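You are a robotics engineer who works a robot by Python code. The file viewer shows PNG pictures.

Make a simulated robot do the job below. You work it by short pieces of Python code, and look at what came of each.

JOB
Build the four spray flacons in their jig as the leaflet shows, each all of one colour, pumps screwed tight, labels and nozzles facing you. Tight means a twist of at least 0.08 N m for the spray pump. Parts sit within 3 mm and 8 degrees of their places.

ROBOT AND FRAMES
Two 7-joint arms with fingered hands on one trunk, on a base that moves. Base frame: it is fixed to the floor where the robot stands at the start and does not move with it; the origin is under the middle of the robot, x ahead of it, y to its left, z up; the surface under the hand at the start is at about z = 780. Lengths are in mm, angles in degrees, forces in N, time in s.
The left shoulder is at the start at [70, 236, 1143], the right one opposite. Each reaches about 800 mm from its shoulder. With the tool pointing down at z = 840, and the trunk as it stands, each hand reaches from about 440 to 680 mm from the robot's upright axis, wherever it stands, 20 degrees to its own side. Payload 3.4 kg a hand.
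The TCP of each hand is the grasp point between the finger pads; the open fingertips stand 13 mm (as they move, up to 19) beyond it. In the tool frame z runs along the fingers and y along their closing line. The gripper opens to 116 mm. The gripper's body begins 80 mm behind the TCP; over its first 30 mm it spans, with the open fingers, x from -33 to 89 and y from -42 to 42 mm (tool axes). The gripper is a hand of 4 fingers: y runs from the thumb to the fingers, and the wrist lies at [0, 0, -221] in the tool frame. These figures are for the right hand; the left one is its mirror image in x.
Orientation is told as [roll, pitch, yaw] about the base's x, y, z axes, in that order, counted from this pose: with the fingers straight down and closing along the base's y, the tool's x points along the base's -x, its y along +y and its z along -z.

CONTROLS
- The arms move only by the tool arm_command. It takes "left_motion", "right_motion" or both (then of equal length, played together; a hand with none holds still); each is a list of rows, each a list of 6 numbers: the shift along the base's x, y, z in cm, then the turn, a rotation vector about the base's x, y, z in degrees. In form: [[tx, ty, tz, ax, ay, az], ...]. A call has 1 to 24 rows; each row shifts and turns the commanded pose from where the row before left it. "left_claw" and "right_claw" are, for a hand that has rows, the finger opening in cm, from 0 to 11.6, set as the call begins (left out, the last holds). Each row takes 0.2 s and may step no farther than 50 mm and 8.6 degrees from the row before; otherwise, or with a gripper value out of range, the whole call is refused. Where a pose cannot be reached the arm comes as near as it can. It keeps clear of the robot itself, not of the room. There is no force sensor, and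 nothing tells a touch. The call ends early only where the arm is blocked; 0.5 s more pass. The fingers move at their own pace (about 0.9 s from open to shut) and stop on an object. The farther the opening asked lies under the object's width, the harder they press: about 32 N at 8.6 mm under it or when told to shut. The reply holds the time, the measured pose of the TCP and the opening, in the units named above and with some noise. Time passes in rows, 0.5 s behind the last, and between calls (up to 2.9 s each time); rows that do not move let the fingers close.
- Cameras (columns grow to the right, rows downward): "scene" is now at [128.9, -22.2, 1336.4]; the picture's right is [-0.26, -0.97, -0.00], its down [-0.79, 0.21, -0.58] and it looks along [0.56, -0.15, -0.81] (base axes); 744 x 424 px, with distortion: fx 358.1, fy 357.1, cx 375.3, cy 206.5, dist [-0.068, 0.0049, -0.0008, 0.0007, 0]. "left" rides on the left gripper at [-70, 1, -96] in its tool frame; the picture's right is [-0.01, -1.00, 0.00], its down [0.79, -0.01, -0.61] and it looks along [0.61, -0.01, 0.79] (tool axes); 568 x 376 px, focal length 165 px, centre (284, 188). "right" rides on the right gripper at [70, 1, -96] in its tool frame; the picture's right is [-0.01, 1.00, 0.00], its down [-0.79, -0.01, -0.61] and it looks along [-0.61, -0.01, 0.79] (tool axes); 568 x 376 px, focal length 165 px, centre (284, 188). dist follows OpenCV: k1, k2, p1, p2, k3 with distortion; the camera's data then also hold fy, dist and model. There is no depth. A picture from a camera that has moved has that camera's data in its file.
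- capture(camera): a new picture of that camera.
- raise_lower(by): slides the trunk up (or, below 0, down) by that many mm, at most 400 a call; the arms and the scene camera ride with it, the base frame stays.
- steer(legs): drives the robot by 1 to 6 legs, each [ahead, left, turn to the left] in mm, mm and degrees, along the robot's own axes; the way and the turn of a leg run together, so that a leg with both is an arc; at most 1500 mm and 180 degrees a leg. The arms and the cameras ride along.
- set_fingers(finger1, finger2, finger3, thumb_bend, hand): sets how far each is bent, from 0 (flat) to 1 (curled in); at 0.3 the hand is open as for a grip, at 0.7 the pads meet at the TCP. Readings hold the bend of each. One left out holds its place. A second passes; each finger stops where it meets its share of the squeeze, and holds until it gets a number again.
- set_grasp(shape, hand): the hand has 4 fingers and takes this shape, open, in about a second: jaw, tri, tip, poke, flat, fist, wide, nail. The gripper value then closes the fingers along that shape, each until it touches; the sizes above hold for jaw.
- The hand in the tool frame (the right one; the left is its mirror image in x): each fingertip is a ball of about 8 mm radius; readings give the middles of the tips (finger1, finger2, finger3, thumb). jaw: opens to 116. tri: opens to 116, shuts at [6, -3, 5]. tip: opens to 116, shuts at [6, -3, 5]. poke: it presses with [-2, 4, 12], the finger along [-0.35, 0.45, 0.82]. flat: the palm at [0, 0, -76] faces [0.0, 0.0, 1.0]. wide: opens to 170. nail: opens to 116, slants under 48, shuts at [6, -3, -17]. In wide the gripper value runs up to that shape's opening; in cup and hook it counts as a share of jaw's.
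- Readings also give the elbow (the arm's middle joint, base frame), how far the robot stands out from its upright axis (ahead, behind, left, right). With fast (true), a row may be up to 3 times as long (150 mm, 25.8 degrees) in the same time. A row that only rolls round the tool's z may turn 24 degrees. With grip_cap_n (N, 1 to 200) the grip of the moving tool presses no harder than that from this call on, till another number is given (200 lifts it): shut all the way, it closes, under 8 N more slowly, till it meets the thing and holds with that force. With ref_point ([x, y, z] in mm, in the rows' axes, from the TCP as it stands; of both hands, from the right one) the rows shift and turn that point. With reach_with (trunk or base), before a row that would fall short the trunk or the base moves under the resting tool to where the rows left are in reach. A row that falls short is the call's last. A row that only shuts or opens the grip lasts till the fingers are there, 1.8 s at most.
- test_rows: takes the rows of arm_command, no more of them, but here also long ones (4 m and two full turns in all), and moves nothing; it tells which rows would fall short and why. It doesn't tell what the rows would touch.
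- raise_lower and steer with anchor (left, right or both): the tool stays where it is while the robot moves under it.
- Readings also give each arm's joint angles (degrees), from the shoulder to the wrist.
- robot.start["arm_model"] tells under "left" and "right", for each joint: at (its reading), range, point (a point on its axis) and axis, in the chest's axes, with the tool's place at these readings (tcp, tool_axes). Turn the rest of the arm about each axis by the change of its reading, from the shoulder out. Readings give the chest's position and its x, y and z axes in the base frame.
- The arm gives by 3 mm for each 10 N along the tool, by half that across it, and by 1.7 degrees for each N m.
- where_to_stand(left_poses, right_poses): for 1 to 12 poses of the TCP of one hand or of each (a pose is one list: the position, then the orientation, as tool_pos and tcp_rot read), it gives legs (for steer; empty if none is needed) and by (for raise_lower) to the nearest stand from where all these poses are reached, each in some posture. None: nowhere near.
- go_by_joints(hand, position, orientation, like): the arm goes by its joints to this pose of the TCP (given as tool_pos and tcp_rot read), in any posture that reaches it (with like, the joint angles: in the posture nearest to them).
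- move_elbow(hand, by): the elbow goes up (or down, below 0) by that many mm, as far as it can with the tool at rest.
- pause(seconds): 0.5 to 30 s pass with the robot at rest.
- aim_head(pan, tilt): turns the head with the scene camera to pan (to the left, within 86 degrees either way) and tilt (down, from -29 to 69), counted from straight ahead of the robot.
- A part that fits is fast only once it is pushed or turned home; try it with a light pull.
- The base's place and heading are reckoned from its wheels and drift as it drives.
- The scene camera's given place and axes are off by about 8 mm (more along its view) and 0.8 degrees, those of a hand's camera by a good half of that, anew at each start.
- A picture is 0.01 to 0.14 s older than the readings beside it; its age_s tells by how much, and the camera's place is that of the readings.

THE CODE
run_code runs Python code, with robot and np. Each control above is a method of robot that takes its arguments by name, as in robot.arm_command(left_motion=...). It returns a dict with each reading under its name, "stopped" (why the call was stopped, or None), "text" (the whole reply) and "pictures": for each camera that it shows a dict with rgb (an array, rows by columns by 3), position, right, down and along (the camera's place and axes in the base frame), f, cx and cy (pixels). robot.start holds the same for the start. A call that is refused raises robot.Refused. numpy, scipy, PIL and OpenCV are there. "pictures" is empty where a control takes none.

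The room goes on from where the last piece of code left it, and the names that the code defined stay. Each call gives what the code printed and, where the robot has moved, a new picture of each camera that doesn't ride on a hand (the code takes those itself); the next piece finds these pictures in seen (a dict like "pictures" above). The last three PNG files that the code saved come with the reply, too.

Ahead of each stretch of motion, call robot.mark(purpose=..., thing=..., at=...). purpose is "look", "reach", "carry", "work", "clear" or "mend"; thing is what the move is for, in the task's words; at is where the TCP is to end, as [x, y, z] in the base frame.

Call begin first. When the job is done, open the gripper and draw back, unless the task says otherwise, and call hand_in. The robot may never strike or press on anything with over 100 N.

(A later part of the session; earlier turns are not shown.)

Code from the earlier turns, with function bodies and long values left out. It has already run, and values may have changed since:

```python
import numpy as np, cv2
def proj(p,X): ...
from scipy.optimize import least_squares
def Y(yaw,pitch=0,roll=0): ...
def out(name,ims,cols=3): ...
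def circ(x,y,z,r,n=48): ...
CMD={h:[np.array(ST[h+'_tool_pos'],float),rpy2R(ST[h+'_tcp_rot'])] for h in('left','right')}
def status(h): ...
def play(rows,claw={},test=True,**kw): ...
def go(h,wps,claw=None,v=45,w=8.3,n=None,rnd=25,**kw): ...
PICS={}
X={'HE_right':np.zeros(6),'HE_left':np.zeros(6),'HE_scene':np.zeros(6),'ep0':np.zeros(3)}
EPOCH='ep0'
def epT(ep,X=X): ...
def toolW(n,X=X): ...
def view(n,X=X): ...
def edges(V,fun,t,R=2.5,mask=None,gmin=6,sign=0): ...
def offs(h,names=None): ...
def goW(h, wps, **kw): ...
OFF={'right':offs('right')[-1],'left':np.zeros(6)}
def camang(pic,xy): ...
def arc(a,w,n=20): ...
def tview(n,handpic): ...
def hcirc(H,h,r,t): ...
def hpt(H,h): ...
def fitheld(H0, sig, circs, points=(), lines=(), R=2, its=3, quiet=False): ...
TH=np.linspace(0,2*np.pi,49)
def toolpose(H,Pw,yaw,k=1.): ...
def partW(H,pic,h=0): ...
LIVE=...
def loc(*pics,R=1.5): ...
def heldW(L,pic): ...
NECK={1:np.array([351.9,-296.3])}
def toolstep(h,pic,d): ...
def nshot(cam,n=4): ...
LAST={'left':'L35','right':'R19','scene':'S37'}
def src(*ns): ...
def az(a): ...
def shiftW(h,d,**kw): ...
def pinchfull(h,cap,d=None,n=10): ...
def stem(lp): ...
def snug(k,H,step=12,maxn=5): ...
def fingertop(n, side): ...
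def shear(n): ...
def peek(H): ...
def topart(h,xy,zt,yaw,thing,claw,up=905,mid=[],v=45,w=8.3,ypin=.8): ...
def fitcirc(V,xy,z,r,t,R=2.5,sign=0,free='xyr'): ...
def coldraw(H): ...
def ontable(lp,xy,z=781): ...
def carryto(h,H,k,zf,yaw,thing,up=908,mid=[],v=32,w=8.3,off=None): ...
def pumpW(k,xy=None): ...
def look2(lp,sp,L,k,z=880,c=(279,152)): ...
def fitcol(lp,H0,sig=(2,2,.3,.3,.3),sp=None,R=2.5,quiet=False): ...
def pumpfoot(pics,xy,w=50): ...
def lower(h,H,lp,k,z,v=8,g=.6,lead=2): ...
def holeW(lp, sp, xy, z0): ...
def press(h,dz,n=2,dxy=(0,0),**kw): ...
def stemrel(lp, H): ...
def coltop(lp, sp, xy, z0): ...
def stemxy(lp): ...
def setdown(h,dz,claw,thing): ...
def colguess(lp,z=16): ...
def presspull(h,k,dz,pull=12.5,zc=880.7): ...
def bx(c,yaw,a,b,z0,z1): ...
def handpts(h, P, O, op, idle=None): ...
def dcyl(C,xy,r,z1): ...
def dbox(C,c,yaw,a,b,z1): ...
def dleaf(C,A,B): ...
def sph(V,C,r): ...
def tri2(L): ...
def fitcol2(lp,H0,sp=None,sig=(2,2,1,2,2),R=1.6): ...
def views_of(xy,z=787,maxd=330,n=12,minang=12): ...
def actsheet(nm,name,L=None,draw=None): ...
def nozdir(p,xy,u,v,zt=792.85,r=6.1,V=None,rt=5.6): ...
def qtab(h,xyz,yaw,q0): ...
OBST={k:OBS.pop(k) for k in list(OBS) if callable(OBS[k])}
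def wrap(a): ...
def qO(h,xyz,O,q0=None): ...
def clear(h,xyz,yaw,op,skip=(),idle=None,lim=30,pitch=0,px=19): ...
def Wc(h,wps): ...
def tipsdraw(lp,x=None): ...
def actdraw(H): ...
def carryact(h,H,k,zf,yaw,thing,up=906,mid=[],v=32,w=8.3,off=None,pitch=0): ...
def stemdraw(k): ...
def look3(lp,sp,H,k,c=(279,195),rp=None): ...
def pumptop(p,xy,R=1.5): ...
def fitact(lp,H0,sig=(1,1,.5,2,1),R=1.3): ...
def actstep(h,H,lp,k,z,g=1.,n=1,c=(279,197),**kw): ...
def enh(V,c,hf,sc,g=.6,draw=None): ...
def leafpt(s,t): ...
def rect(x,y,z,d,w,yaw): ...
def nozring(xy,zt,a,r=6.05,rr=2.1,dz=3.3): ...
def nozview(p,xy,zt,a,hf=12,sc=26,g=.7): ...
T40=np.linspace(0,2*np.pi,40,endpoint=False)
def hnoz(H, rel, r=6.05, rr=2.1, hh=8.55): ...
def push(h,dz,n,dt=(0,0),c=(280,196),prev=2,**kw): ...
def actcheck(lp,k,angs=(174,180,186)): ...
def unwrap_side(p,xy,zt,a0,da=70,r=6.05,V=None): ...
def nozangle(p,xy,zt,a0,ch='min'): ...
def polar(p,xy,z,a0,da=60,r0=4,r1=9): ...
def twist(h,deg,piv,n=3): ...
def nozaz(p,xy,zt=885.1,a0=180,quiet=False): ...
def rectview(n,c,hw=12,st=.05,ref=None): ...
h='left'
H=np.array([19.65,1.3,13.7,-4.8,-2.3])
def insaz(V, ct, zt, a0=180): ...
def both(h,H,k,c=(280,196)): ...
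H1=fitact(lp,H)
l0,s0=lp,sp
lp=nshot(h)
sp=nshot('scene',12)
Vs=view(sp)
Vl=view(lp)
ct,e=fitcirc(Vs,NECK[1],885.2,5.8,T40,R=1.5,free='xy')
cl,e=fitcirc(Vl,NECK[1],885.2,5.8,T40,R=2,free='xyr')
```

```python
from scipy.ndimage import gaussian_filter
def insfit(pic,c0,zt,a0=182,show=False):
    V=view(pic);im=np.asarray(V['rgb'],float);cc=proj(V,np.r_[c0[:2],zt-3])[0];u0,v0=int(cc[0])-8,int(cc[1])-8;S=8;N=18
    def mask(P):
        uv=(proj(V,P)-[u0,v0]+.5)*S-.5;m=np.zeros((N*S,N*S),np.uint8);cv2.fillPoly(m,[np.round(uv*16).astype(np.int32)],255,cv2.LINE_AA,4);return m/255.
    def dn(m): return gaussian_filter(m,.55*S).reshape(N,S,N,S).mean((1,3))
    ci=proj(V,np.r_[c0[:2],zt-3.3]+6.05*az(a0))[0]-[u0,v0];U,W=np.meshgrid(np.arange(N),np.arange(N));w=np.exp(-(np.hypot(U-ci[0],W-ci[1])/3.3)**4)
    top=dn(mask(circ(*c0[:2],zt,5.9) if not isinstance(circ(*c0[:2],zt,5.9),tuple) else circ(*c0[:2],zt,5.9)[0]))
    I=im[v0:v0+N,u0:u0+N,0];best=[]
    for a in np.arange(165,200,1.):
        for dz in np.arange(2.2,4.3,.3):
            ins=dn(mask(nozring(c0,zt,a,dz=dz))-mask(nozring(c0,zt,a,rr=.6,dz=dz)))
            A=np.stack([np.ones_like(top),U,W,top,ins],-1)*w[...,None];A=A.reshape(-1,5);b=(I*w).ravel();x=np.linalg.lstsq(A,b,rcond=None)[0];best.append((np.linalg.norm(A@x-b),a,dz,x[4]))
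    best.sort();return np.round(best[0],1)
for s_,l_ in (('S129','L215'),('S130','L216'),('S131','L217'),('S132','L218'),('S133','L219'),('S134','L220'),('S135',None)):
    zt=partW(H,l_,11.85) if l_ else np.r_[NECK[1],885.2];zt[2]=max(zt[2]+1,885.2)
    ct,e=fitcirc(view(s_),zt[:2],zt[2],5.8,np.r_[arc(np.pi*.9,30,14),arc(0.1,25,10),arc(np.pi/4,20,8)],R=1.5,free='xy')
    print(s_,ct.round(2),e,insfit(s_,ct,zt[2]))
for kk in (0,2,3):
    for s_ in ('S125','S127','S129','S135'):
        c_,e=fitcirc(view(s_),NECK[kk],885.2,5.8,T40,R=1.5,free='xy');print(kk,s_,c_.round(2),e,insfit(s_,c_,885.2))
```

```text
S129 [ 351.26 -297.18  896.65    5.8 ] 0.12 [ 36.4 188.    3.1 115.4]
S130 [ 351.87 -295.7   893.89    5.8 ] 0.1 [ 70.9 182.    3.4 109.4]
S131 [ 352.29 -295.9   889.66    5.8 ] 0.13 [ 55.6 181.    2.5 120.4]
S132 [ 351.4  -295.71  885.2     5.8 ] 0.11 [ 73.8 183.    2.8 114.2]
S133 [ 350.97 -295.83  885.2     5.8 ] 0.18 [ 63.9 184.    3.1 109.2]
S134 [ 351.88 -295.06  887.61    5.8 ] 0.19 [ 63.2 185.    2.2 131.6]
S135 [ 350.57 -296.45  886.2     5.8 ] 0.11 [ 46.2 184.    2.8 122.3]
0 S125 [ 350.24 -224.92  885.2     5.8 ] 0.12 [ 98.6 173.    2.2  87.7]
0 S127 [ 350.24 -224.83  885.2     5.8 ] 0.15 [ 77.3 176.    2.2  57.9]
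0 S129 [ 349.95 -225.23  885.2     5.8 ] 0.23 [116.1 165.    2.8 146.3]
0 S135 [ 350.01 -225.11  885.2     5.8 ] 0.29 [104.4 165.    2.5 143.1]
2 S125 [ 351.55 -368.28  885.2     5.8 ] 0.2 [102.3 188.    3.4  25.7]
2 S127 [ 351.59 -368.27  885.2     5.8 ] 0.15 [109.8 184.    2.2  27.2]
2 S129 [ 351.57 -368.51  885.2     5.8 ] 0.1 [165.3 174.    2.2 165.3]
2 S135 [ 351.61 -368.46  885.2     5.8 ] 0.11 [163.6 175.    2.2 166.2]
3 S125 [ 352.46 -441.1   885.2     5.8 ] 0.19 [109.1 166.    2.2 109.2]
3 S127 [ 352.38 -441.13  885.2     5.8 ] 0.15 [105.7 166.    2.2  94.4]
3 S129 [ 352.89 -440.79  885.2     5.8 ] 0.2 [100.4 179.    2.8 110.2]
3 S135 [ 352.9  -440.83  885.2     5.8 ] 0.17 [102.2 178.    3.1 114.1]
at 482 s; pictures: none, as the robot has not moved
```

```python
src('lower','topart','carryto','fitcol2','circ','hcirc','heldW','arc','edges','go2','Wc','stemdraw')
OBST.pop('actTeal',None)
for yaw in (-60,-30,0,12):
    print(yaw,clear('left',[*X['capPurN'],809],yaw,38,skip=('capPurN',)),qO('left',[*X['capPurN'],809],Y(yaw))[0].round(),clear('left',[*NECK[3],884],yaw,38,skip=('b3',)),qO('left',[*NECK[3],884],Y(yaw))[0].round())
out('a.png',[enh(view('L208'),(*X['capPink'],800),30,16,.8),enh(view('S135'),(*X['capPurN'],800),24,20,.8)])
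```

```text
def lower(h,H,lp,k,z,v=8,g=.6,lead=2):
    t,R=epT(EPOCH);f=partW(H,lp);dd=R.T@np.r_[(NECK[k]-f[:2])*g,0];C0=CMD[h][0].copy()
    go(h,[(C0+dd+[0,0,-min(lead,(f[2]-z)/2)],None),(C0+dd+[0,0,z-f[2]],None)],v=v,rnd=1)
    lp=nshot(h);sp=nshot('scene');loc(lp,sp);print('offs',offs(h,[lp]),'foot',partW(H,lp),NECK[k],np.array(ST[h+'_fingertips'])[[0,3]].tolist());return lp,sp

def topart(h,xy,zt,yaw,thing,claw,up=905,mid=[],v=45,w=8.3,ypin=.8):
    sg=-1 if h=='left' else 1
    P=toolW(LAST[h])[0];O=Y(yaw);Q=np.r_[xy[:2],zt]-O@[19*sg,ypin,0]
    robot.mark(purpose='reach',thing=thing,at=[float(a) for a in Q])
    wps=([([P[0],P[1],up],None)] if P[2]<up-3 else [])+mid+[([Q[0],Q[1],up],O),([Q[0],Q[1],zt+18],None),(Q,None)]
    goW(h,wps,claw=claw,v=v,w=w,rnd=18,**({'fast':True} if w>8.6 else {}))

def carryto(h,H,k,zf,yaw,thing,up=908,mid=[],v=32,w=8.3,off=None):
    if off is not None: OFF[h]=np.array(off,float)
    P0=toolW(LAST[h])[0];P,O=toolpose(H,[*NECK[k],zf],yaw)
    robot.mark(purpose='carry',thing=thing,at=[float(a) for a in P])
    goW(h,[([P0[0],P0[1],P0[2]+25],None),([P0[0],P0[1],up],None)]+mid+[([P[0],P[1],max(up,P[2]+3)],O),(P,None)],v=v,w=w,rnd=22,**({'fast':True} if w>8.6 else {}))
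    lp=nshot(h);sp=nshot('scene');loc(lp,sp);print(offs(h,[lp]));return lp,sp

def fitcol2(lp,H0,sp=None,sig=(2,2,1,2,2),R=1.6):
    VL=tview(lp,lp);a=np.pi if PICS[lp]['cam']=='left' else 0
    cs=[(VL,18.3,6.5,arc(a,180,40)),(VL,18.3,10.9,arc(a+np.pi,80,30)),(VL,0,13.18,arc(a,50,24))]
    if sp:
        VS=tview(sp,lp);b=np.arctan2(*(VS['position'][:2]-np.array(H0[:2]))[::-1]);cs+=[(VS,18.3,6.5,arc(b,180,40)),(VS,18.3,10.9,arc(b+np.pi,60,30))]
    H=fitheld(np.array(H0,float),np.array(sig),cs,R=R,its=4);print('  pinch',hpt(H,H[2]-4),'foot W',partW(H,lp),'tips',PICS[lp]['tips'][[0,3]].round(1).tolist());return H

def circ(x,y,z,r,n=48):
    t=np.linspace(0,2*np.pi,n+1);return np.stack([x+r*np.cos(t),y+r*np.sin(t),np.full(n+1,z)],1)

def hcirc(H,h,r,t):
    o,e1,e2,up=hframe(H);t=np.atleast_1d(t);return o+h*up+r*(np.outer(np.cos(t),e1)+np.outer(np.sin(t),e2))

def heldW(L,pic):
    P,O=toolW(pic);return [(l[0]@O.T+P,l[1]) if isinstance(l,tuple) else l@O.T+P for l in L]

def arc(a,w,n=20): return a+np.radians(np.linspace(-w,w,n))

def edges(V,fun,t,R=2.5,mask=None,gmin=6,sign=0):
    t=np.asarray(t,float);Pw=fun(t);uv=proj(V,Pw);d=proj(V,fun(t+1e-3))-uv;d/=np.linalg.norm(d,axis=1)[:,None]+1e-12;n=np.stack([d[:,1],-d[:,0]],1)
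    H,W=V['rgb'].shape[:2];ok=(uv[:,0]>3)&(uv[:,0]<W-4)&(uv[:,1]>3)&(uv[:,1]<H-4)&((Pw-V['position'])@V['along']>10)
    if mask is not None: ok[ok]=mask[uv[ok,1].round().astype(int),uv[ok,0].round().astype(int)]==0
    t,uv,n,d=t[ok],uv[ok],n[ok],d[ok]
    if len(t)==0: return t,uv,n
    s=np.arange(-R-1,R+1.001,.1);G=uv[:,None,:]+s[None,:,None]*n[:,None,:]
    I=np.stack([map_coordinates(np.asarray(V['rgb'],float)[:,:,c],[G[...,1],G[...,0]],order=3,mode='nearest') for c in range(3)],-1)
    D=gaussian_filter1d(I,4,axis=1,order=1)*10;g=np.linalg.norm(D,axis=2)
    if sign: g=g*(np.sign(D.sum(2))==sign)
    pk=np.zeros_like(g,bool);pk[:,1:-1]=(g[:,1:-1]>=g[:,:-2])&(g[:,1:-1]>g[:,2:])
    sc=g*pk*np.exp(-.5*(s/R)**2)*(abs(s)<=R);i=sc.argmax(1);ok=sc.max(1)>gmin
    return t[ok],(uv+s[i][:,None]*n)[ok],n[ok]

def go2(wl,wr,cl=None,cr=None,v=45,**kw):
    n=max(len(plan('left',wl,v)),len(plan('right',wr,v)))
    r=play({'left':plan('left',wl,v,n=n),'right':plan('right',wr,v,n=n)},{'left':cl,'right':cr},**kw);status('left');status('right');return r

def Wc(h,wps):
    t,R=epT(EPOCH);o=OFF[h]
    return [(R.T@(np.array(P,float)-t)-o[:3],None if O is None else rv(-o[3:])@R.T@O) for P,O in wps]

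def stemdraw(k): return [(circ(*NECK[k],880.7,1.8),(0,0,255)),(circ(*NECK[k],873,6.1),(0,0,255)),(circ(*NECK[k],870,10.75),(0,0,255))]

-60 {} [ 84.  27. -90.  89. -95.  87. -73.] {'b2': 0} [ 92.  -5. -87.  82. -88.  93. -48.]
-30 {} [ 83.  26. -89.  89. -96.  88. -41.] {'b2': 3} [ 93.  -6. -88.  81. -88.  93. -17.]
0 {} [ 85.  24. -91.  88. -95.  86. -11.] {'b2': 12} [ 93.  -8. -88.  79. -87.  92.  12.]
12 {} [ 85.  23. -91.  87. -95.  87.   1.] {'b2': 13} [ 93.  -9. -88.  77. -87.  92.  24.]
at 482 s; pictures: a.png
```

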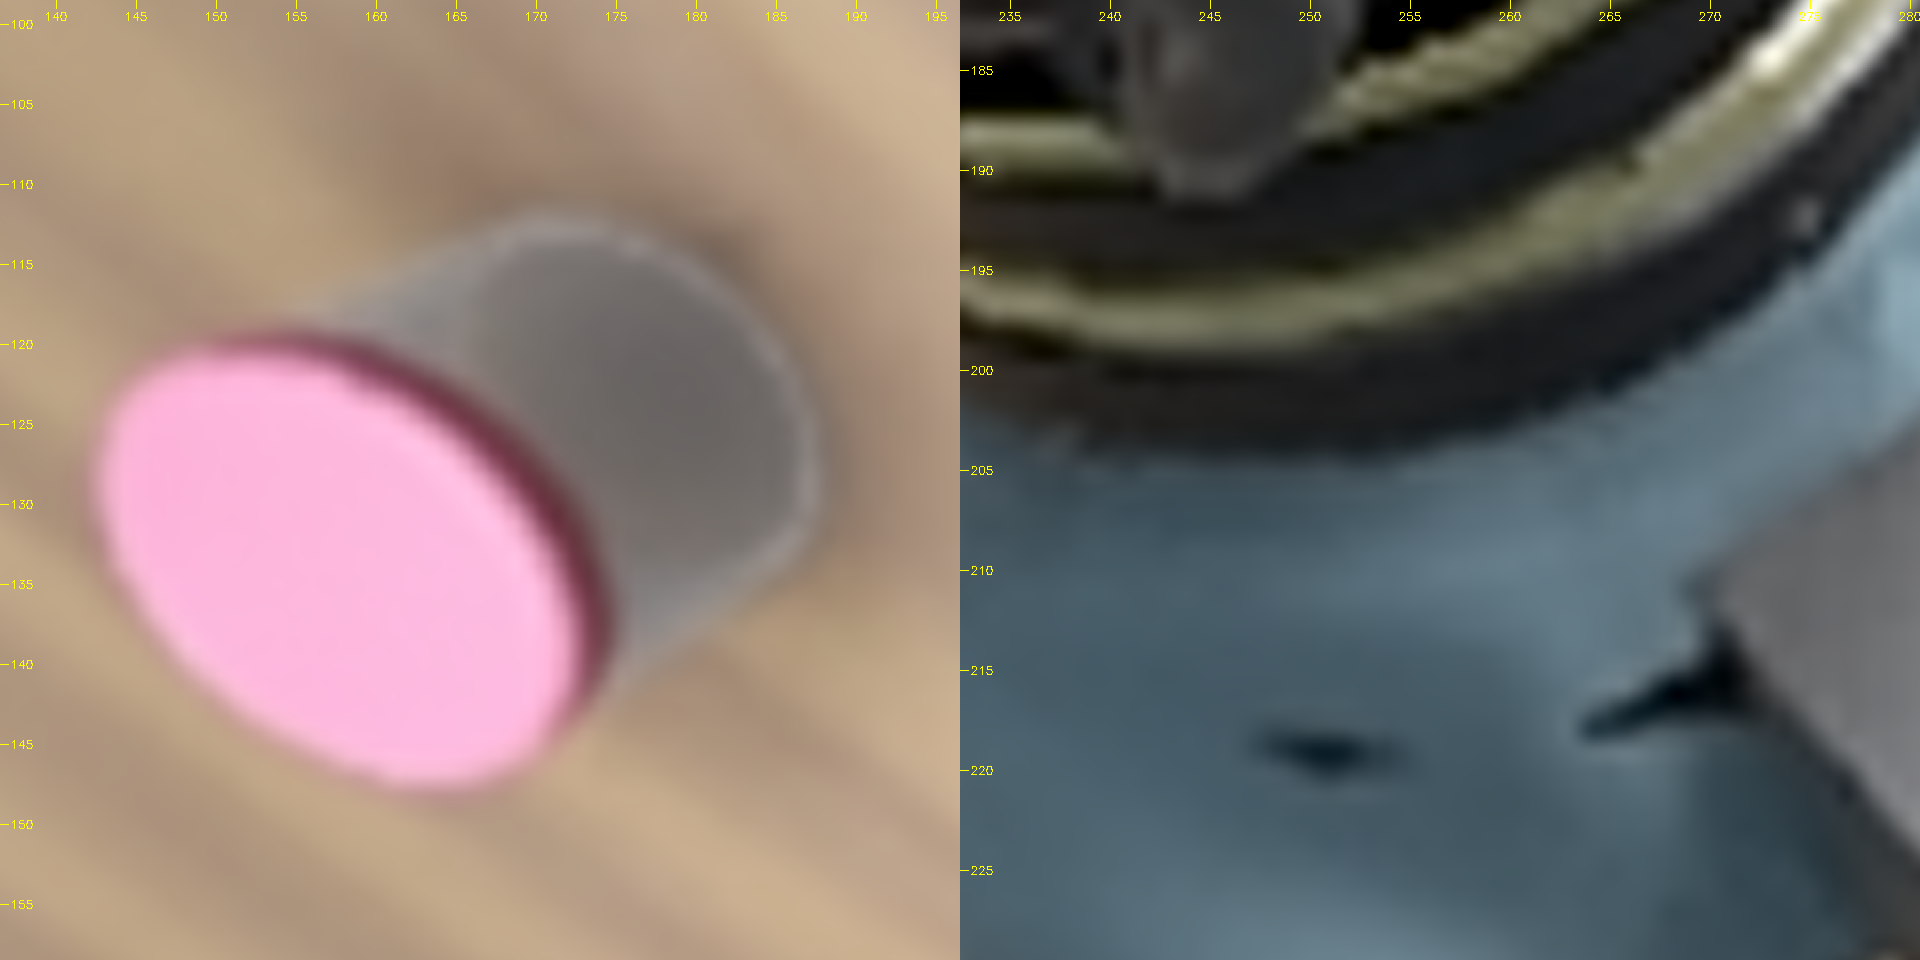

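```python
h='left';k=3
topart(h,X['capPurN'],826,6,'purple cap',38,up=912,v=40)
lp=nshot(h);sp=nshot('scene');LIVE.remove('capPurN');loc(sp);LIVE.append('capPurN');loc(lp);print(offs(h,[lp]),toolW(lp)[0])
def capmeas(lp,xy,sp=None):
    V=view(lp);a=camang(lp,xy)
    c,e=fitcirc(V,xy,816.55,13.16,np.r_[arc(a+np.pi,75,40),arc(a,60,24)],R=2,free='xyr');print('top',c,e,ontable(lp,c,804.5))
    cb,e=fitcirc(V,c[:2],781,13.2,arc(a,65,30),R=1.5,free='xy');print('foot',cb,e,ontable(lp,cb,804.5))
    out('a.png',[enh(V,np.r_[c[:2],805],40,12,.8,draw=[circ(*c[:2],816.55,c[3]),circ(*cb[:2],781,13.2)]+tipsdraw(lp)),enh(V,(284,170),120,4,.8)]);return c,cb
c,cb=capmeas(lp,X['capPurN'])
```

```text
left pos [ 486.7 -283.1  825.4] rot [ 0.  -0.3  6.1] w 37.0 | meas-cmd [-0.74  1.79 -0.2 ] [0.13, 0.0, 0.38] 
   q [ 84.8  24.9 -88.4  90.1 -95.2  89.2  -3.8] elbow [ 401.9   12.5 1054.7] chest [   4.1 -218.2 1076.2] t 483.9
S136 d [ 0.1  -0.14  0.21 -0.02 -0.02 -0.01] med 0.11 ['jigtop', 'capTeal', 'capPink']
L222 d [ 0.27 -0.29  0.51 -0.    0.05 -0.  ] med 0.27 ['jigtop', 'capPurN']
[[ 0.06  1.41 -0.01  0.08 -0.03  0.33]] [ 487.39 -283.36  825.59]
top [ 506.29 -282.17  816.55   13.17] 0.1 [-18.8   -0.72  21.2   -0.33  -0.05]
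foot [ 505.74 -281.78  781.     13.2 ] 0.21 [-18.29  -0.28  21.2   -0.33  -0.05]
at 484 s; pictures: scene, a.png
```

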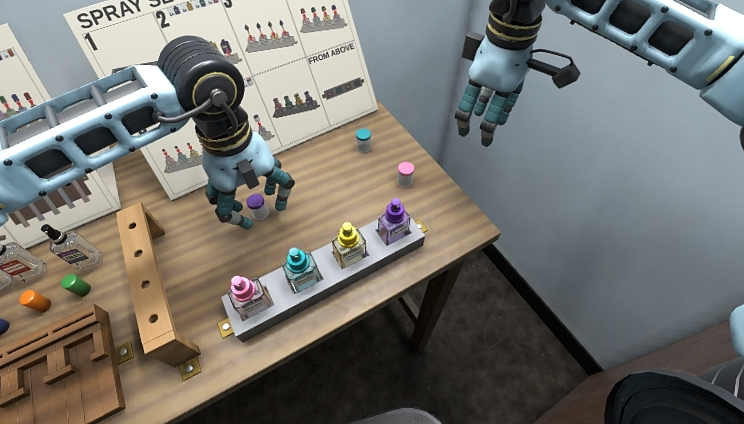

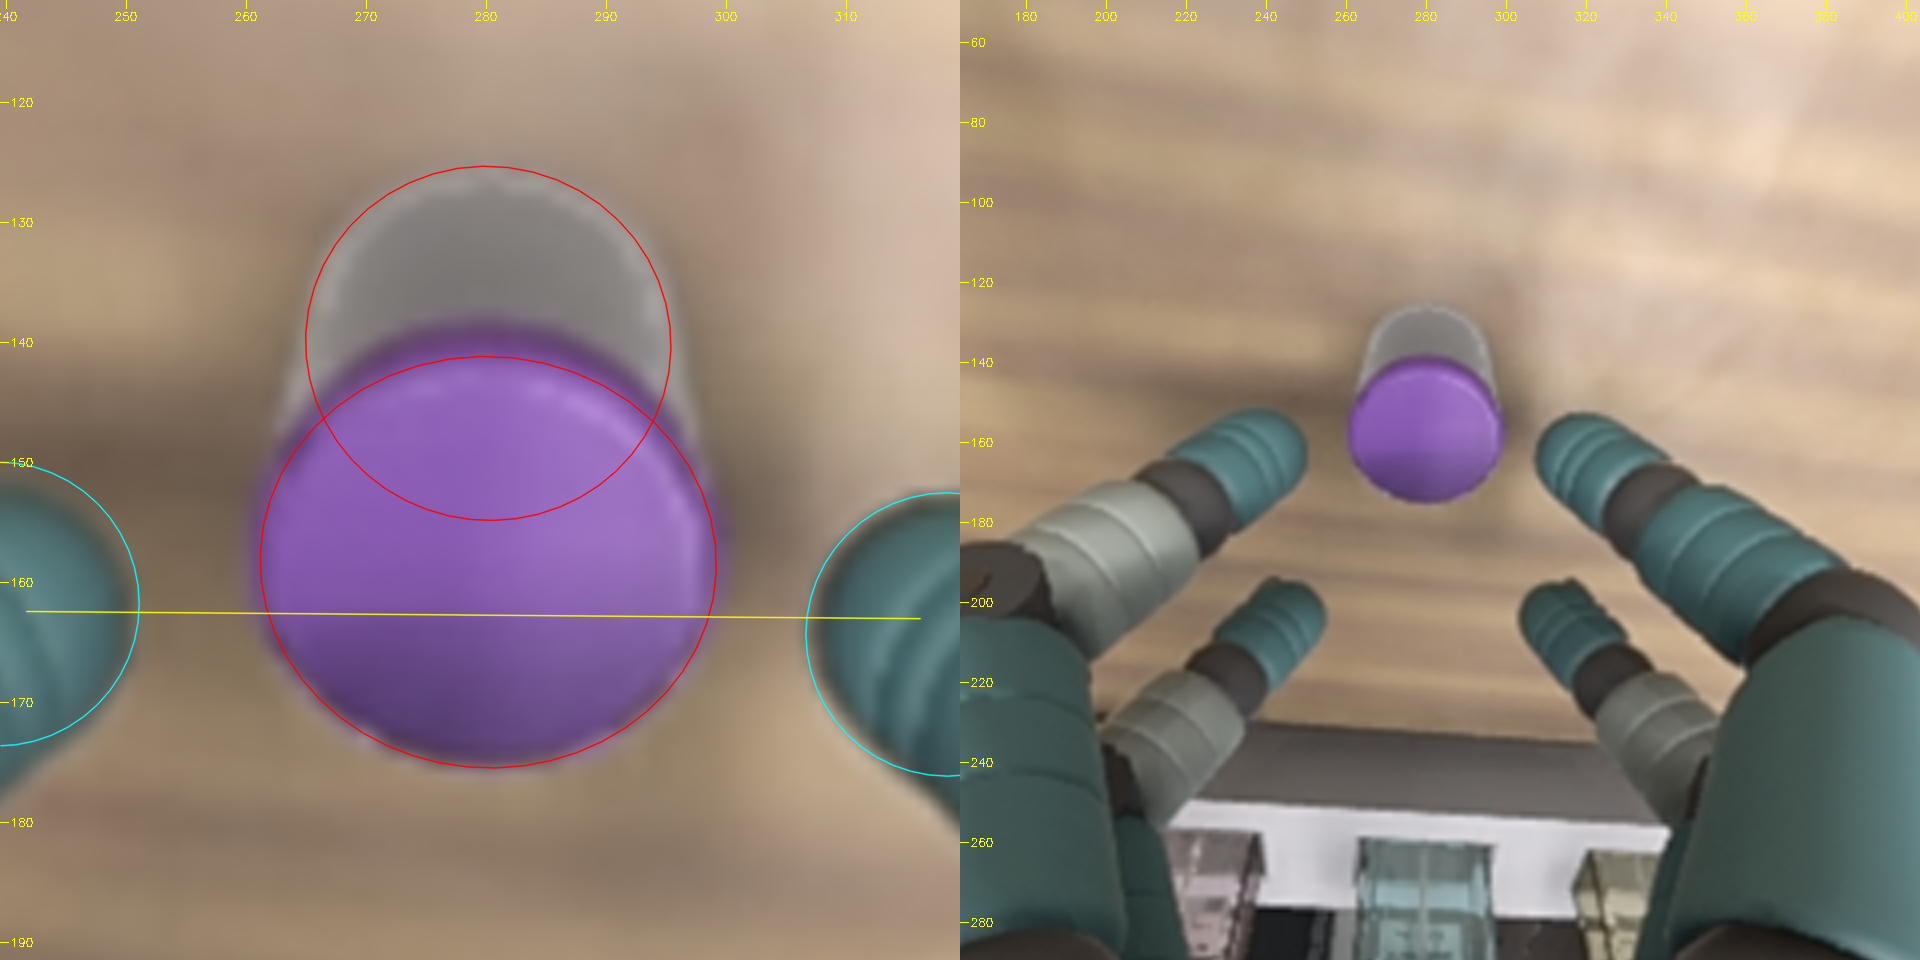

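```python
d=toolstep(h,lp,[0.1,-0.9,0]);d[2]=808.8-toolW(lp)[0][2]
play({h:[[float(x) for x in np.r_[d[:2]*f/10,d[2]*g_/10,0,0,0]] for f,g_ in((.7,.35),(.3,.45),(0,.2))]},{});status(h)
lp=nshot(h);loc(lp);print(offs(h,[lp]),toolW(lp)[0],PICS[lp]['tips'].tolist());c,cb=capmeas(lp,X['capPurN'])
```

```text
left pos [ 487.7 -282.7  809.6] rot [ 0.  -0.4  6. ] w 37.0 | meas-cmd [0.27 3.09 0.79] [0.14, -0.1, 0.28] 
   q [ 83.3  24.7 -89.4  89.6 -96.6  87.5  -3.9] elbow [ 401.7   11.5 1045.6] chest [   4.  -218.1 1076.2] t 484.9
L223 d [-0.23 -0.48 -0.17 -0.   -0.02 -0.01] med 0.17 ['jigtop', 'capPurN']
[[-0.08  1.65  0.16  0.09 -0.09  0.3 ]] [ 487.25 -284.02  808.97] [[-18.8, 26.9, 5.5], [18.7, 27.2, 5.2], [19.0, -27.4, 4.9], [-17.9, -26.7, 4.5]]
top [ 506.47 -282.26  816.55   13.22] 0.1 [-19.27  -0.19   4.6   -0.39  -0.05]
foot [ 506.6  -282.11  781.     13.2 ] 0.12 [-19.41  -0.06   4.6   -0.39  -0.05]
at 485 s; pictures: scene, a.png
```

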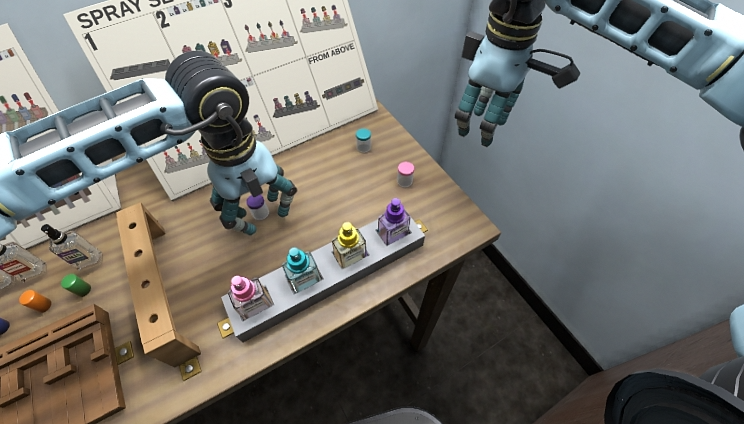

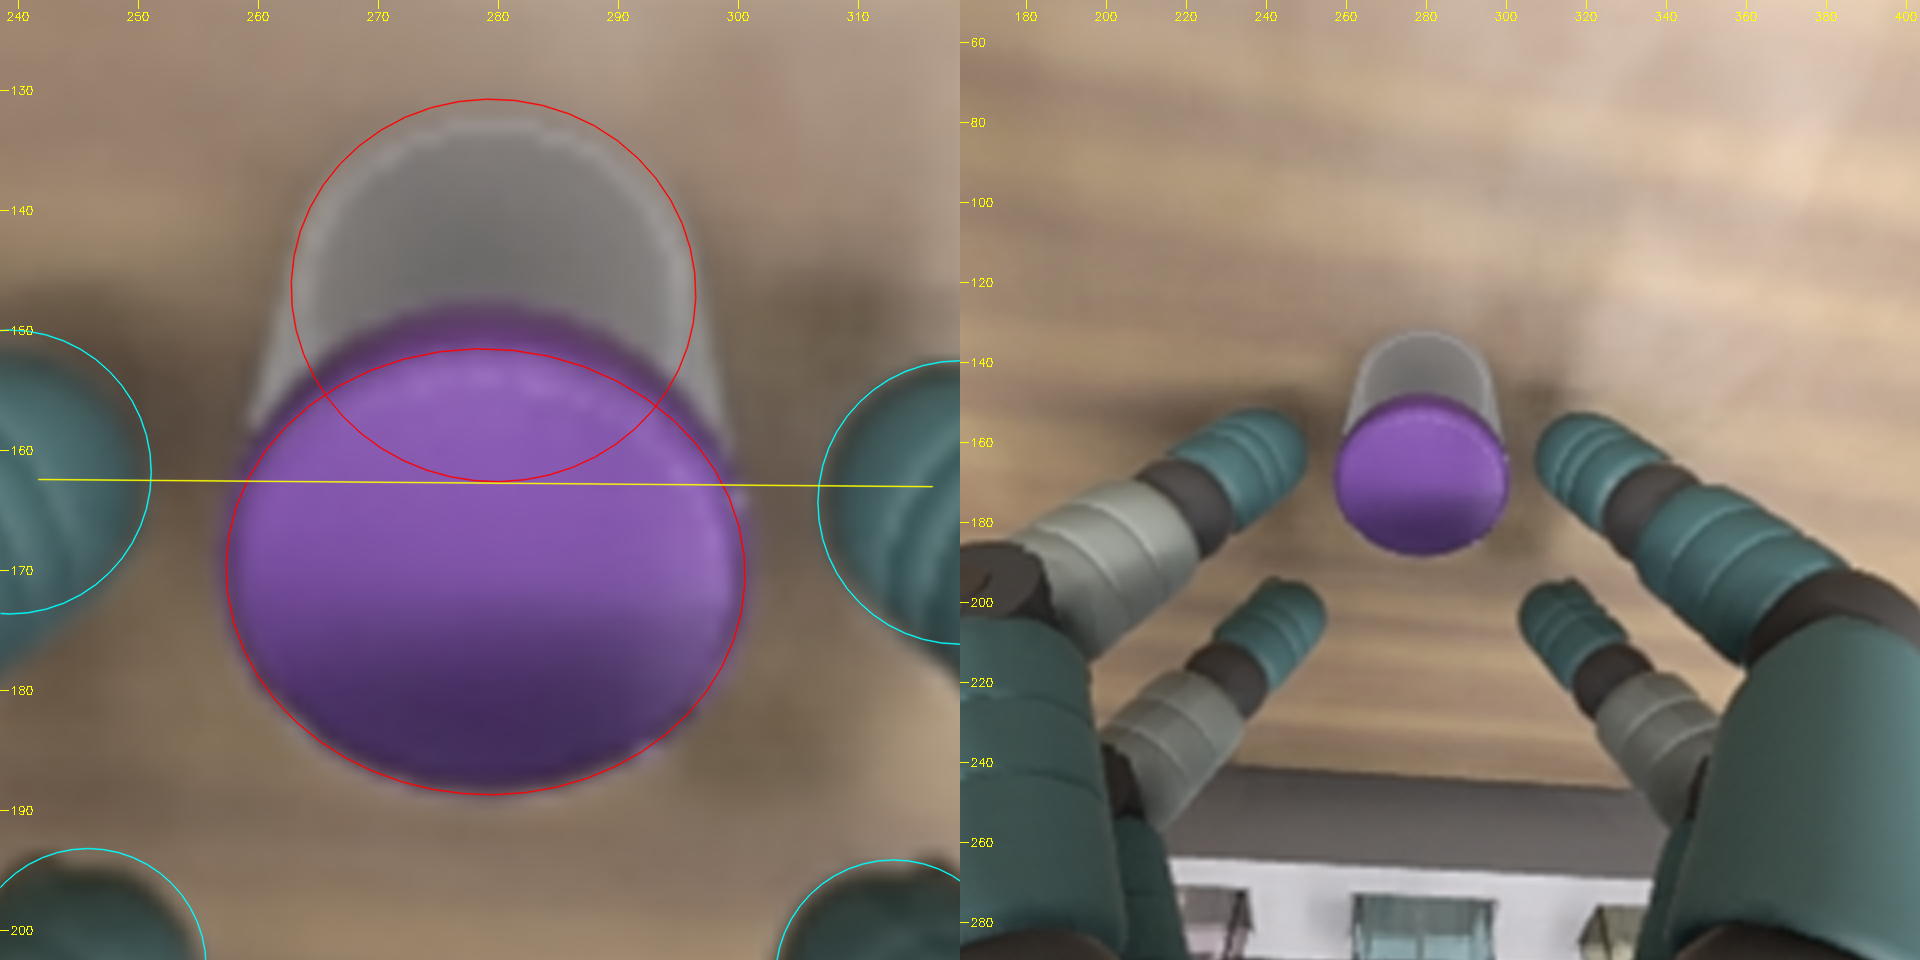

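```python
H0=ontable(lp,c,781);print(H0)
LIVE.remove('capPurN');OBST.pop('capPurN',None)
pinchfull(h,18,None,n=11)
def capdraw(H): return [hcirc(H,0,13.2,TH),hcirc(H,35.55,13.2,TH)]
def fitcap(lp,H0,sig=(1.5,1.5,1,2,2),R=1.6):
    VL=tview(lp,lp);a=np.pi if lp[0]=='L' else 0
    cs=[(VL,0,13.2,arc(a,60,30)),(VL,35.55,13.2,arc(a,50,20)),(VL,35.55,13.2,arc(a+np.pi,55,24))]
    H=fitheld(np.array(H0,float),np.array(sig),cs,R=R,its=3);print('  pinch',hpt(H,H[2]-4));return H
robot.mark(purpose='carry',thing='purple cap',at=[334,-443,920])
shiftW(h,[0,0,35],v=14)
lp=nshot(h);loc(lp);H=fitcap(lp,H0)
out('a.png',[enh(view(lp),(279,160),40,12,.8,draw=heldW(capdraw(H),lp)+tipsdraw(lp)),enh(view(lp),(279,160),40,12,.8)])
```

```text
[-19.11  -0.18  28.1   -0.39  -0.05]
left pos [ 487.6 -282.8  809.5] rot [ 0.  -0.4  6.1] w 15.4 | meas-cmd [0.17 2.99 0.69] [0.14, -0.1, 0.38] 
   q [ 83.3  24.7 -89.4  89.6 -96.6  87.5  -3.9] elbow [ 401.7   11.5 1045.6] chest [   4.  -218.1 1076.2] t 487.7
   tips [[-18.5, 19.5, 4.0], [19.2, 4.7, 4.4], [18.9, -5.4, 3.9], [-17.5, -17.2, 2.7]]
left pos [ 487.6 -283.9  844.8] rot [-0.1 -0.4  6.1] w 15.4 | meas-cmd [0.17 1.89 0.99] [0.04, -0.11, 0.38] 
   q [ 86.5  25.  -87.9  90.5 -93.7  90.3  -3.6] elbow [ 403.8   13.8 1065.8] chest [   5.1 -218.2 1079.1] t 488.9
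Traceback (most recent call last):
  File "code321", line 11, in <module>
    lp=nshot(h);loc(lp);H=fitcap(lp,H0)
                ~~~^^^^
  File "code59", line 29, in loc
    g=[stdobs(p,R if it==0 else 1.2) for p in pics];Rr=ba(pics=pics,free=[],verbose=False,its=5)
                                                       ~~^^^^^^^^^^^^^^^^^^^^^^^^^^^^^^^^^^^^^^^
  File "code16", line 13, in ba
    x=np.concatenate([X[k] for k in keys]).astype(float)
      ~~~~~~~~~~~~~~^^^^^^^^^^^^^^^^^^^^^^
ValueError: need at least one array to concatenate
at 489 s; pictures: scene
```

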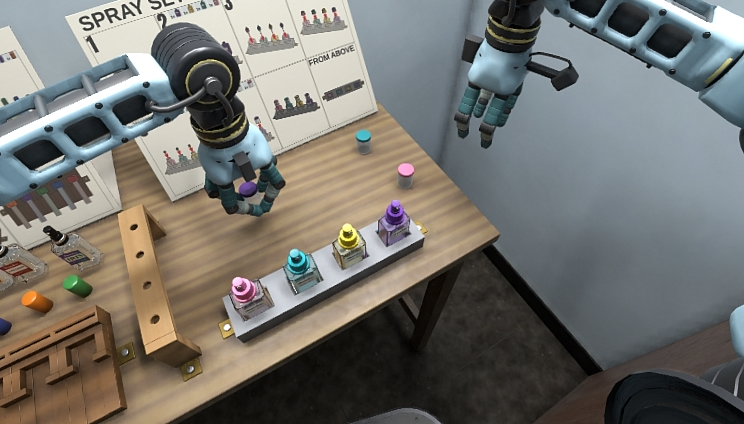

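```python
lp=LAST[h];H=fitcap(lp,H0+[0,1,0,0,0])
out('a.png',[enh(view(lp),(279,160),40,12,.8,draw=heldW(capdraw(H),lp)+tipsdraw(lp)),enh(view(lp),(279,160),40,12,.8)])
```

```text
held [-19.13   1.29  26.87  -1.2   -1.11] +- [0.19 0.18 0.45 0.31 0.38] med 0.34
  pinch [-19.61   0.85   4.01]
at 489 s; pictures: a.png
```

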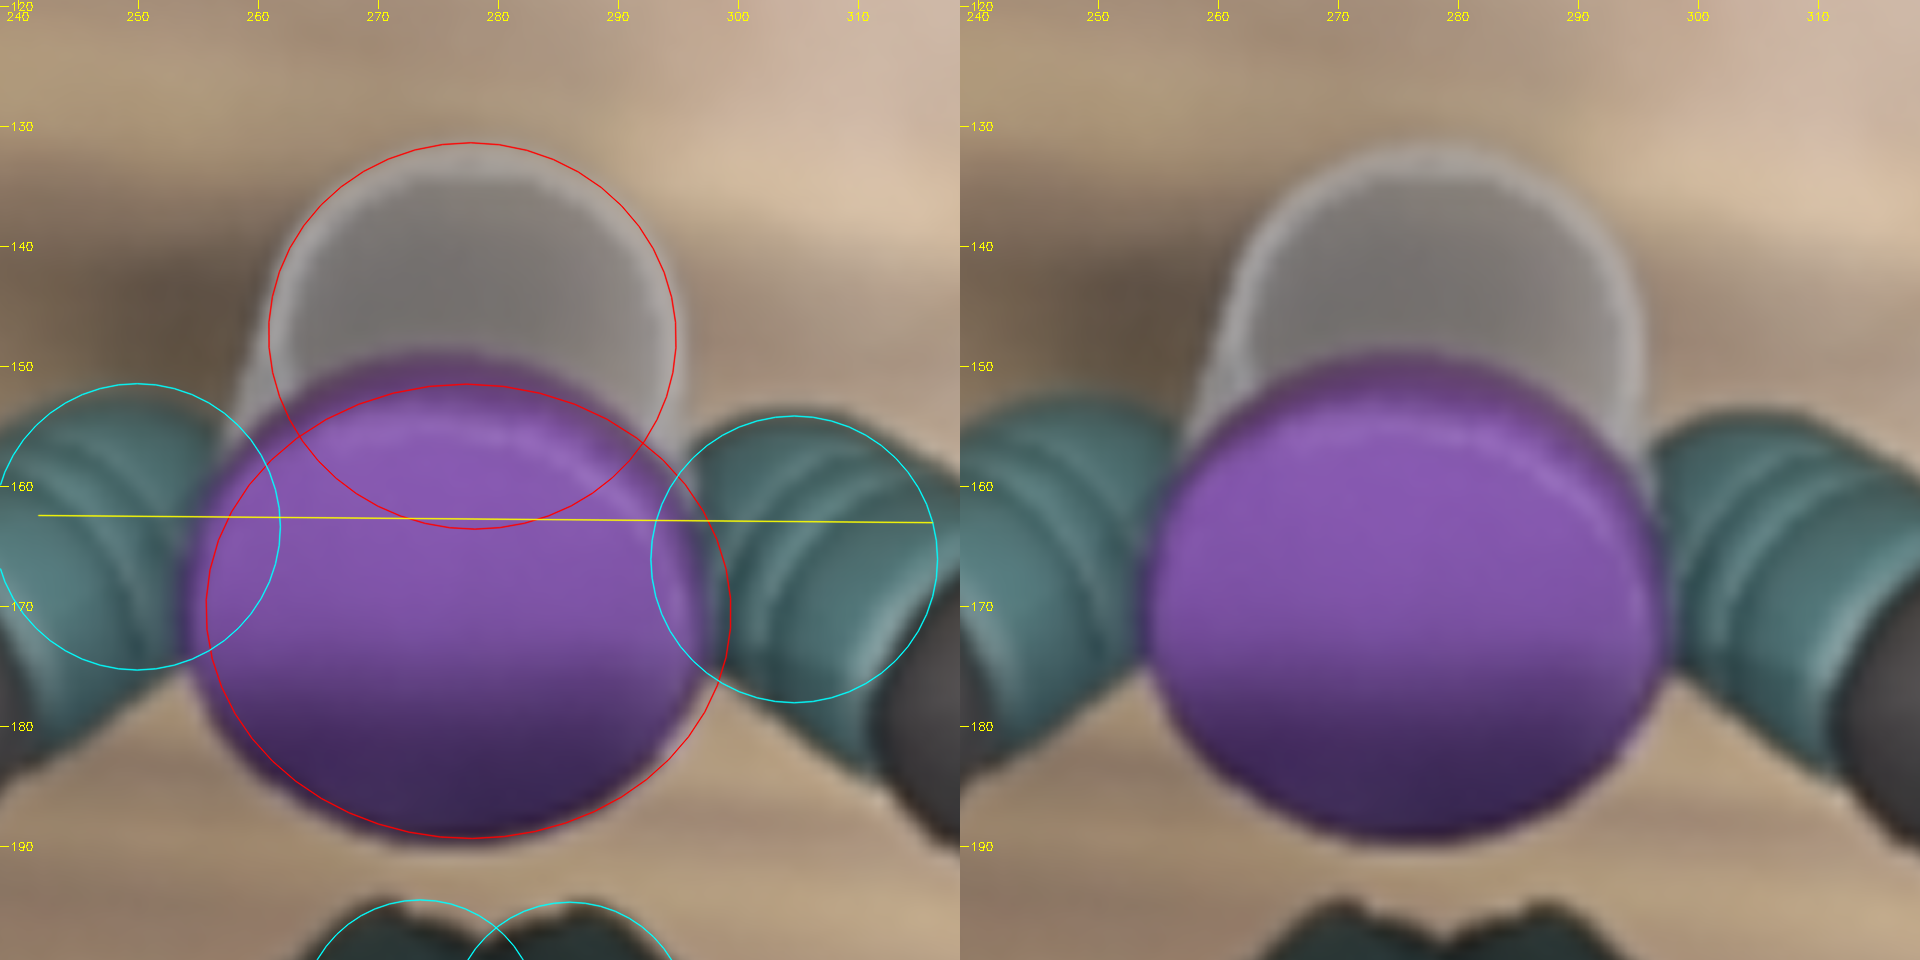

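```python
for n_ in ('L222','L223'):
    V=view(n_);a=camang(n_,X['capPurN']);c_,e=fitcirc(V,X['capPurN'],816.55,13.16,np.r_[arc(a+np.pi,75,40),arc(a,60,24)],R=2,free='xyr')
    print(c_,fitcirc(V,c_[:2],810,13.3,arc(a,70,30),R=2,free='zr'))
def fitcap(lp,H0,sig=(1.5,1.5,1,3,3),R=2.5,its=4):
    VL=tview(lp,lp);a=np.pi if lp[0]=='L' else 0
    cs=[(VL,0,13.2,arc(a,60,30)),(VL,HB,13.3,arc(a,60,30)),(VL,35.55,13.2,arc(a+np.pi,70,40))]
    H=fitheld(np.array(H0,float),np.array(sig),cs,R=R,its=its);print('  pinch',hpt(H,H[2]-4));return H
def capdraw(H): return [hcirc(H,0,13.2,TH),hcirc(H,35.55,13.2,TH),hcirc(H,HB,13.3,TH)]
HB=29.6
print(fitcap('L223',H0))
H=fitcap(lp,[-19.1,.7,27.8,0,2.3])
out('a.png',[enh(view(lp),(279,160),40,12,.8,draw=heldW(capdraw(H),lp))])
```

```text
[ 506.29 -282.17  816.55   13.17] (array([ 506.29, -282.17,  811.46,   13.31]), 0.18)
[ 506.47 -282.26  816.55   13.22] (array([ 506.47, -282.26,  811.18,   13.14]), 0.08)
held [-18.06   0.27  29.01  -0.83  -0.79] +- [0.19 0.23 0.35 0.31 0.47] med 0.24
  pinch [-18.42  -0.07   4.01]
[-18.06   0.27  29.01  -0.83  -0.79]
held [-19.24   1.18  26.97   0.74   1.24] +- [0.17 0.18 0.32 0.28 0.39] med 0.13
  pinch [-18.94   1.67   4.01]
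at 489 s; pictures: a.png
```

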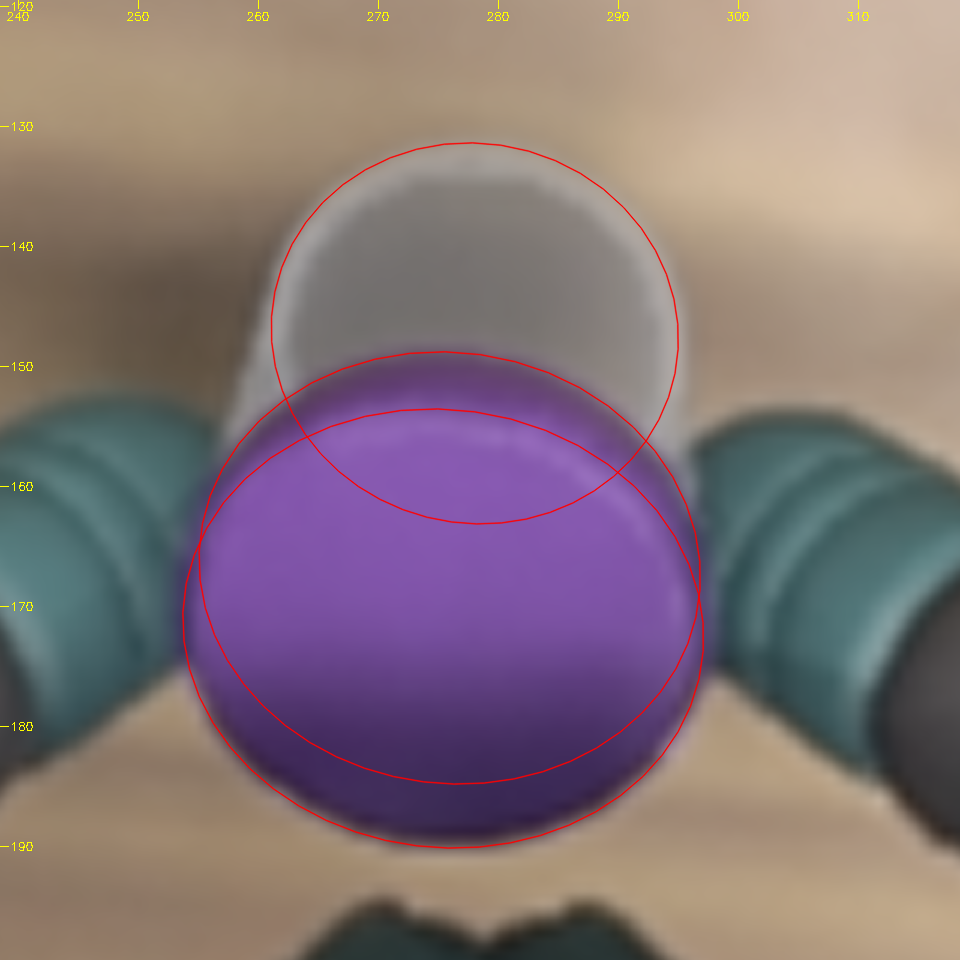

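```python
HB=30.3
def fitcap(lp,H0,sig=(1.5,1.5,.7,3,3),R=2.,its=4):
    VL=tview(lp,lp);a=np.pi if lp[0]=='L' else 0
    cs=[(VL,0,13.2,arc(a,60,30)),(VL,HB,13.2,arc(a,60,30)),(VL,35.55,13.2,arc(a+np.pi,70,40))]
    H=fitheld(np.array(H0,float),np.array(sig),cs,R=R,its=its);print('  pinch',hpt(H,H[2]-4));return H
print(fitcap('L223',H0));H=fitcap(lp,[-19.2,1.1,27.4,.5,1.3])
OFF[h]=np.array([-.3,.4,.1,.1,0,.45])
P0=toolW(lp)[0];P,O=toolpose(H,[*NECK[k],877],0)
robot.mark(purpose='carry',thing='purple cap',at=[float(a) for a in P])
goW(h,[([P0[0]-10,P0[1]-10,925],None),([P[0],P[1],925],O),([P[0],P[1],917],None)],v=32,rnd=14)
lp=nshot(h);sp=nshot('scene');rp=nshot('right');loc(lp,sp,rp);print(offs(h,[lp]),partW(H,lp))
def flange(k): return [(circ(*NECK[k],851.6,13.2),(0,0,255)),(circ(*NECK[k],855.9,13.2),(0,0,255)),(circ(*NECK[k],870,10.95),(0,0,255))]
def look4(lp,sp,rp,H,k,c=(279,152)):
    L_=heldW(capdraw(H)[:2],lp)+flange(k)
    ims=[enh(view(lp),c,40,12,.7,draw=L_),enh(view(sp),(*NECK[k],882),30,16,.7,draw=L_),enh(view(lp),c,40,12,.7)]
    ims.append(enh(view(rp),(*NECK[k],882),30,16,.7,draw=L_) if rp else enh(view(sp),(*NECK[k],882),30,16,.7));out('a.png',ims,2)
look4(lp,sp,rp,H,k)
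```

```text
held [-18.24   0.25  28.29  -1.68  -0.8 ] +- [0.18 0.23 0.32 0.3  0.46] med 0.25
  pinch [-18.95  -0.09   4.01]
[-18.24   0.25  28.29  -1.68  -0.8 ]
held [-19.37   1.19  26.36  -0.14   1.14] +- [0.17 0.18 0.32 0.27 0.37] med 0.14
  pinch [-19.42   1.63   4.  ]
left pos [ 335.  -442.2  917.4] rot [ 1.2 -0.4  0.5] w 15.4 | meas-cmd [0.72 1.32 0.5 ] [0.17, -0.26, 0.73] 
   q [ 94.9  -8.9 -84.1  78.2 -86.6  97.1  13. ] elbow [ 367.6 -142.5 1103.5] chest [   4.9 -219.8 1079.2] t 491.6
L225 d [-0.46 -0.13 -0.16 -0.02  0.02  0.06] med 0.13 ['jigtop']
S137 d [ 0.05 -0.16  0.24 -0.03 -0.01  0.  ] med 0.11 ['jigtop', 'capTeal']
R41 d [ 0.18 -0.73 -0.53 -0.08 -0.01 -0.02] med 0.14 ['jigtop', 'capTeal']
[[ 0.14  0.84 -0.    0.14 -0.2   0.75]] [ 353.22 -440.14  890.69]
at 492 s; pictures: scene, a.png
```

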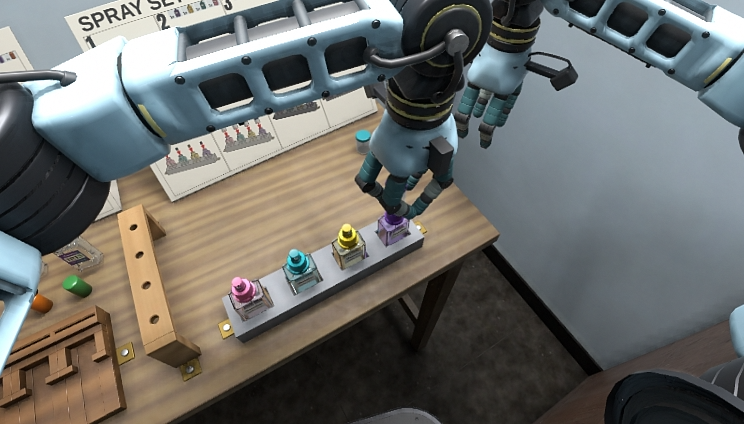

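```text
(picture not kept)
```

```python
def colxy(p,xy,R=1.5,top=True):
    V=view(p);a=camang(p,xy);x=np.array(xy,float)
    cs=[(851.6,13.1,arc(a,70,30))]+([(870,10.95,arc(a,50,20))] if top else [])
    fn=lambda x,t,z,r:np.stack([x[0]+r*np.cos(t),x[1]+r*np.sin(t),np.full(len(t),z)],1)
    for it in range(3):
        E=[(z,r)+edges(V,lambda t:fn(x,t,z,r),t,R if it==0 else 1.1) for z,r,t in cs]
        x=least_squares(lambda y:np.concatenate([((proj(V,fn(y,tt,z,r))-uv)*n).sum(1)/.3 for z,r,tt,uv,n in E if len(tt)]+[(y-xy)/2]),x,loss='cauchy').x
    return x
xl=colxy(lp,NECK[k]);xr=colxy(rp,NECK[k]);f=partW(H,lp)
fr,e=fitcirc(view(rp),f[:2],f[2],13.2,arc(camang(rp,f),100,40),R=1.5,free='xy');print(xl,xr,f,fr,e)
t,R=epT(EPOCH);dd=R.T@np.r_[(xl-f[:2])*.8,0];C0=CMD[h][0].copy()
go(h,[(C0+dd+[0,0,-4],None),(C0+dd+[0,0,872.8-f[2]],None)],v=8,rnd=1)
lp=nshot(h);sp=nshot('scene');rp=nshot('right');loc(lp,sp,rp);print(offs(h,[lp]))
xl=colxy(lp,NECK[k],top=False);xr=colxy(rp,NECK[k],top=False);H1=fitcap(lp,H);f=partW(H,lp)
fr,e=fitcirc(view(rp),f[:2],f[2],13.2,arc(camang(rp,f),100,40),R=1.5,free='xy');print(xl,xr,f,fr,e)
look4(lp,sp,rp,H,k)
```

```text
[ 352.62 -440.98] [ 352.88 -439.71] [ 353.22 -440.14  890.69] [ 352.91 -440.6   890.69   13.2 ] 0.2
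left pos [ 333.4 -442.6  898.4] rot [ 1.1 -0.4  0.4] w 15.4 | meas-cmd [-0.4   1.59 -0.61] [0.06, -0.26, 0.63] 
   q [ 93.2  -8.9 -85.8  78.6 -87.9  95.3  13.2] elbow [ 370.2 -142.4 1095.5] chest [   4.9 -219.9 1079.2] t 492.8
L226 d [ 1.13 -0.33 -0.41 -0.05 -0.05  0.01] med 0.17 ['jigtop']
S138 d [ 0.06 -0.11  0.15 -0.02 -0.02  0.  ] med 0.10 ['jigtop', 'capTeal']
R42 d [ 0.17 -0.64 -0.52 -0.08 -0.02 -0.01] med 0.13 ['jigtop', 'capTeal']
[[-0.2   0.59 -0.12  0.06 -0.27  0.71]]
held [-19.67   0.85  25.7   -0.43   1.02] +- [0.17 0.18 0.32 0.27 0.38] med 0.15
  pinch [-19.83   1.23   4.  ]
[ 352.69 -440.81] [ 352.83 -439.71] [ 352.43 -441.11  872.71] [ 351.93 -442.75  872.71   13.2 ] 0.09
at 493 s; pictures: scene, a.png
```

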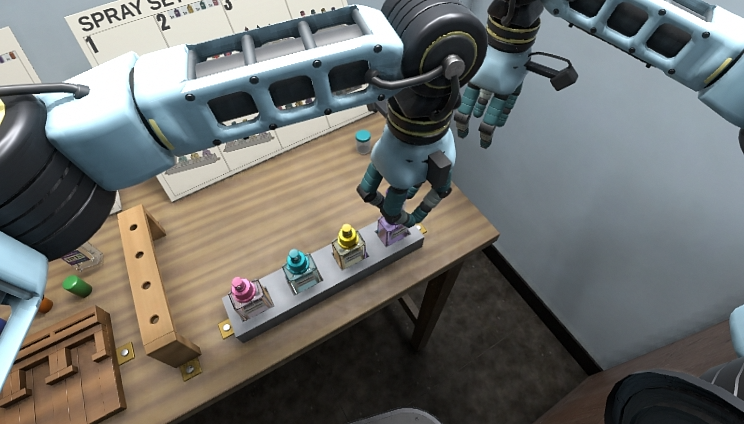

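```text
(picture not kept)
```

```python
robot.mark(purpose='work',thing='purple cap',at=[334,-442,883])
def cappush(h,rows,oh=None,**kw):
    t,R=epT(EPOCH)
    play({h:[[float(x) for x in np.r_[R.T@np.array(r,float)/10,0,0,0]] for r in rows]},{},**kw);status(h)
    lp=nshot(h);sp=nshot('scene');rp=nshot(oh) if oh else None;loc(*[p for p in (lp,sp,rp) if p]);print('offs',offs(h,[lp]))
    H1=fitcap(lp,H);xl=colxy(lp,NECK[k],top=False);print('collar',xl,'foot',partW(H1,lp),'foot(H)',partW(H,lp),'TCP',toolW(lp)[0],PICS[lp]['tips'][[0,3]].tolist())
    look4(lp,sp,rp,H,k);return lp,sp,rp
lp,sp,rp=cappush(h,[[.65,.4,-.8],[0,0,-2],[0,0,-2.5],[0,0,-2.2]],'right')
```

```text
left pos [ 334.4 -441.6  891.9] rot [ 1.1 -0.4  0.4] w 15.4 | meas-cmd [-0.05  2.19  0.39] [0.06, -0.26, 0.63] 
   q [ 92.6  -8.6 -86.4  79.1 -88.3  94.7  13.3] elbow [ 368.5 -141.5 1092.9] chest [   4.9 -219.8 1079.2] t 494.0
L227 d [ 0.39  0.21 -0.04  0.02 -0.01  0.05] med 0.12 ['jigtop']
S139 d [ 0.07 -0.15  0.25 -0.02 -0.02  0.  ] med 0.10 ['jigtop', 'capTeal']
R43 d [ 0.22 -0.72 -0.55 -0.08 -0.01 -0.02] med 0.12 ['jigtop', 'capTeal']
offs [[-0.52  1.13  0.34  0.11 -0.33  0.72]]
held [-19.6    0.79  25.66  -0.59   1.14] +- [0.17 0.18 0.32 0.27 0.38] med 0.16
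  pinch [-19.82   1.22   4.01]
collar [ 352.77 -441.08] foot [ 353.02 -440.55  866.38] foot(H) [ 352.79 -440.14  865.69] TCP [ 333.22 -441.94  891.85] [[-19.4, 18.2, 4.8], [-17.7, -16.8, 2.8]]
at 494 s; pictures: scene, a.png
```

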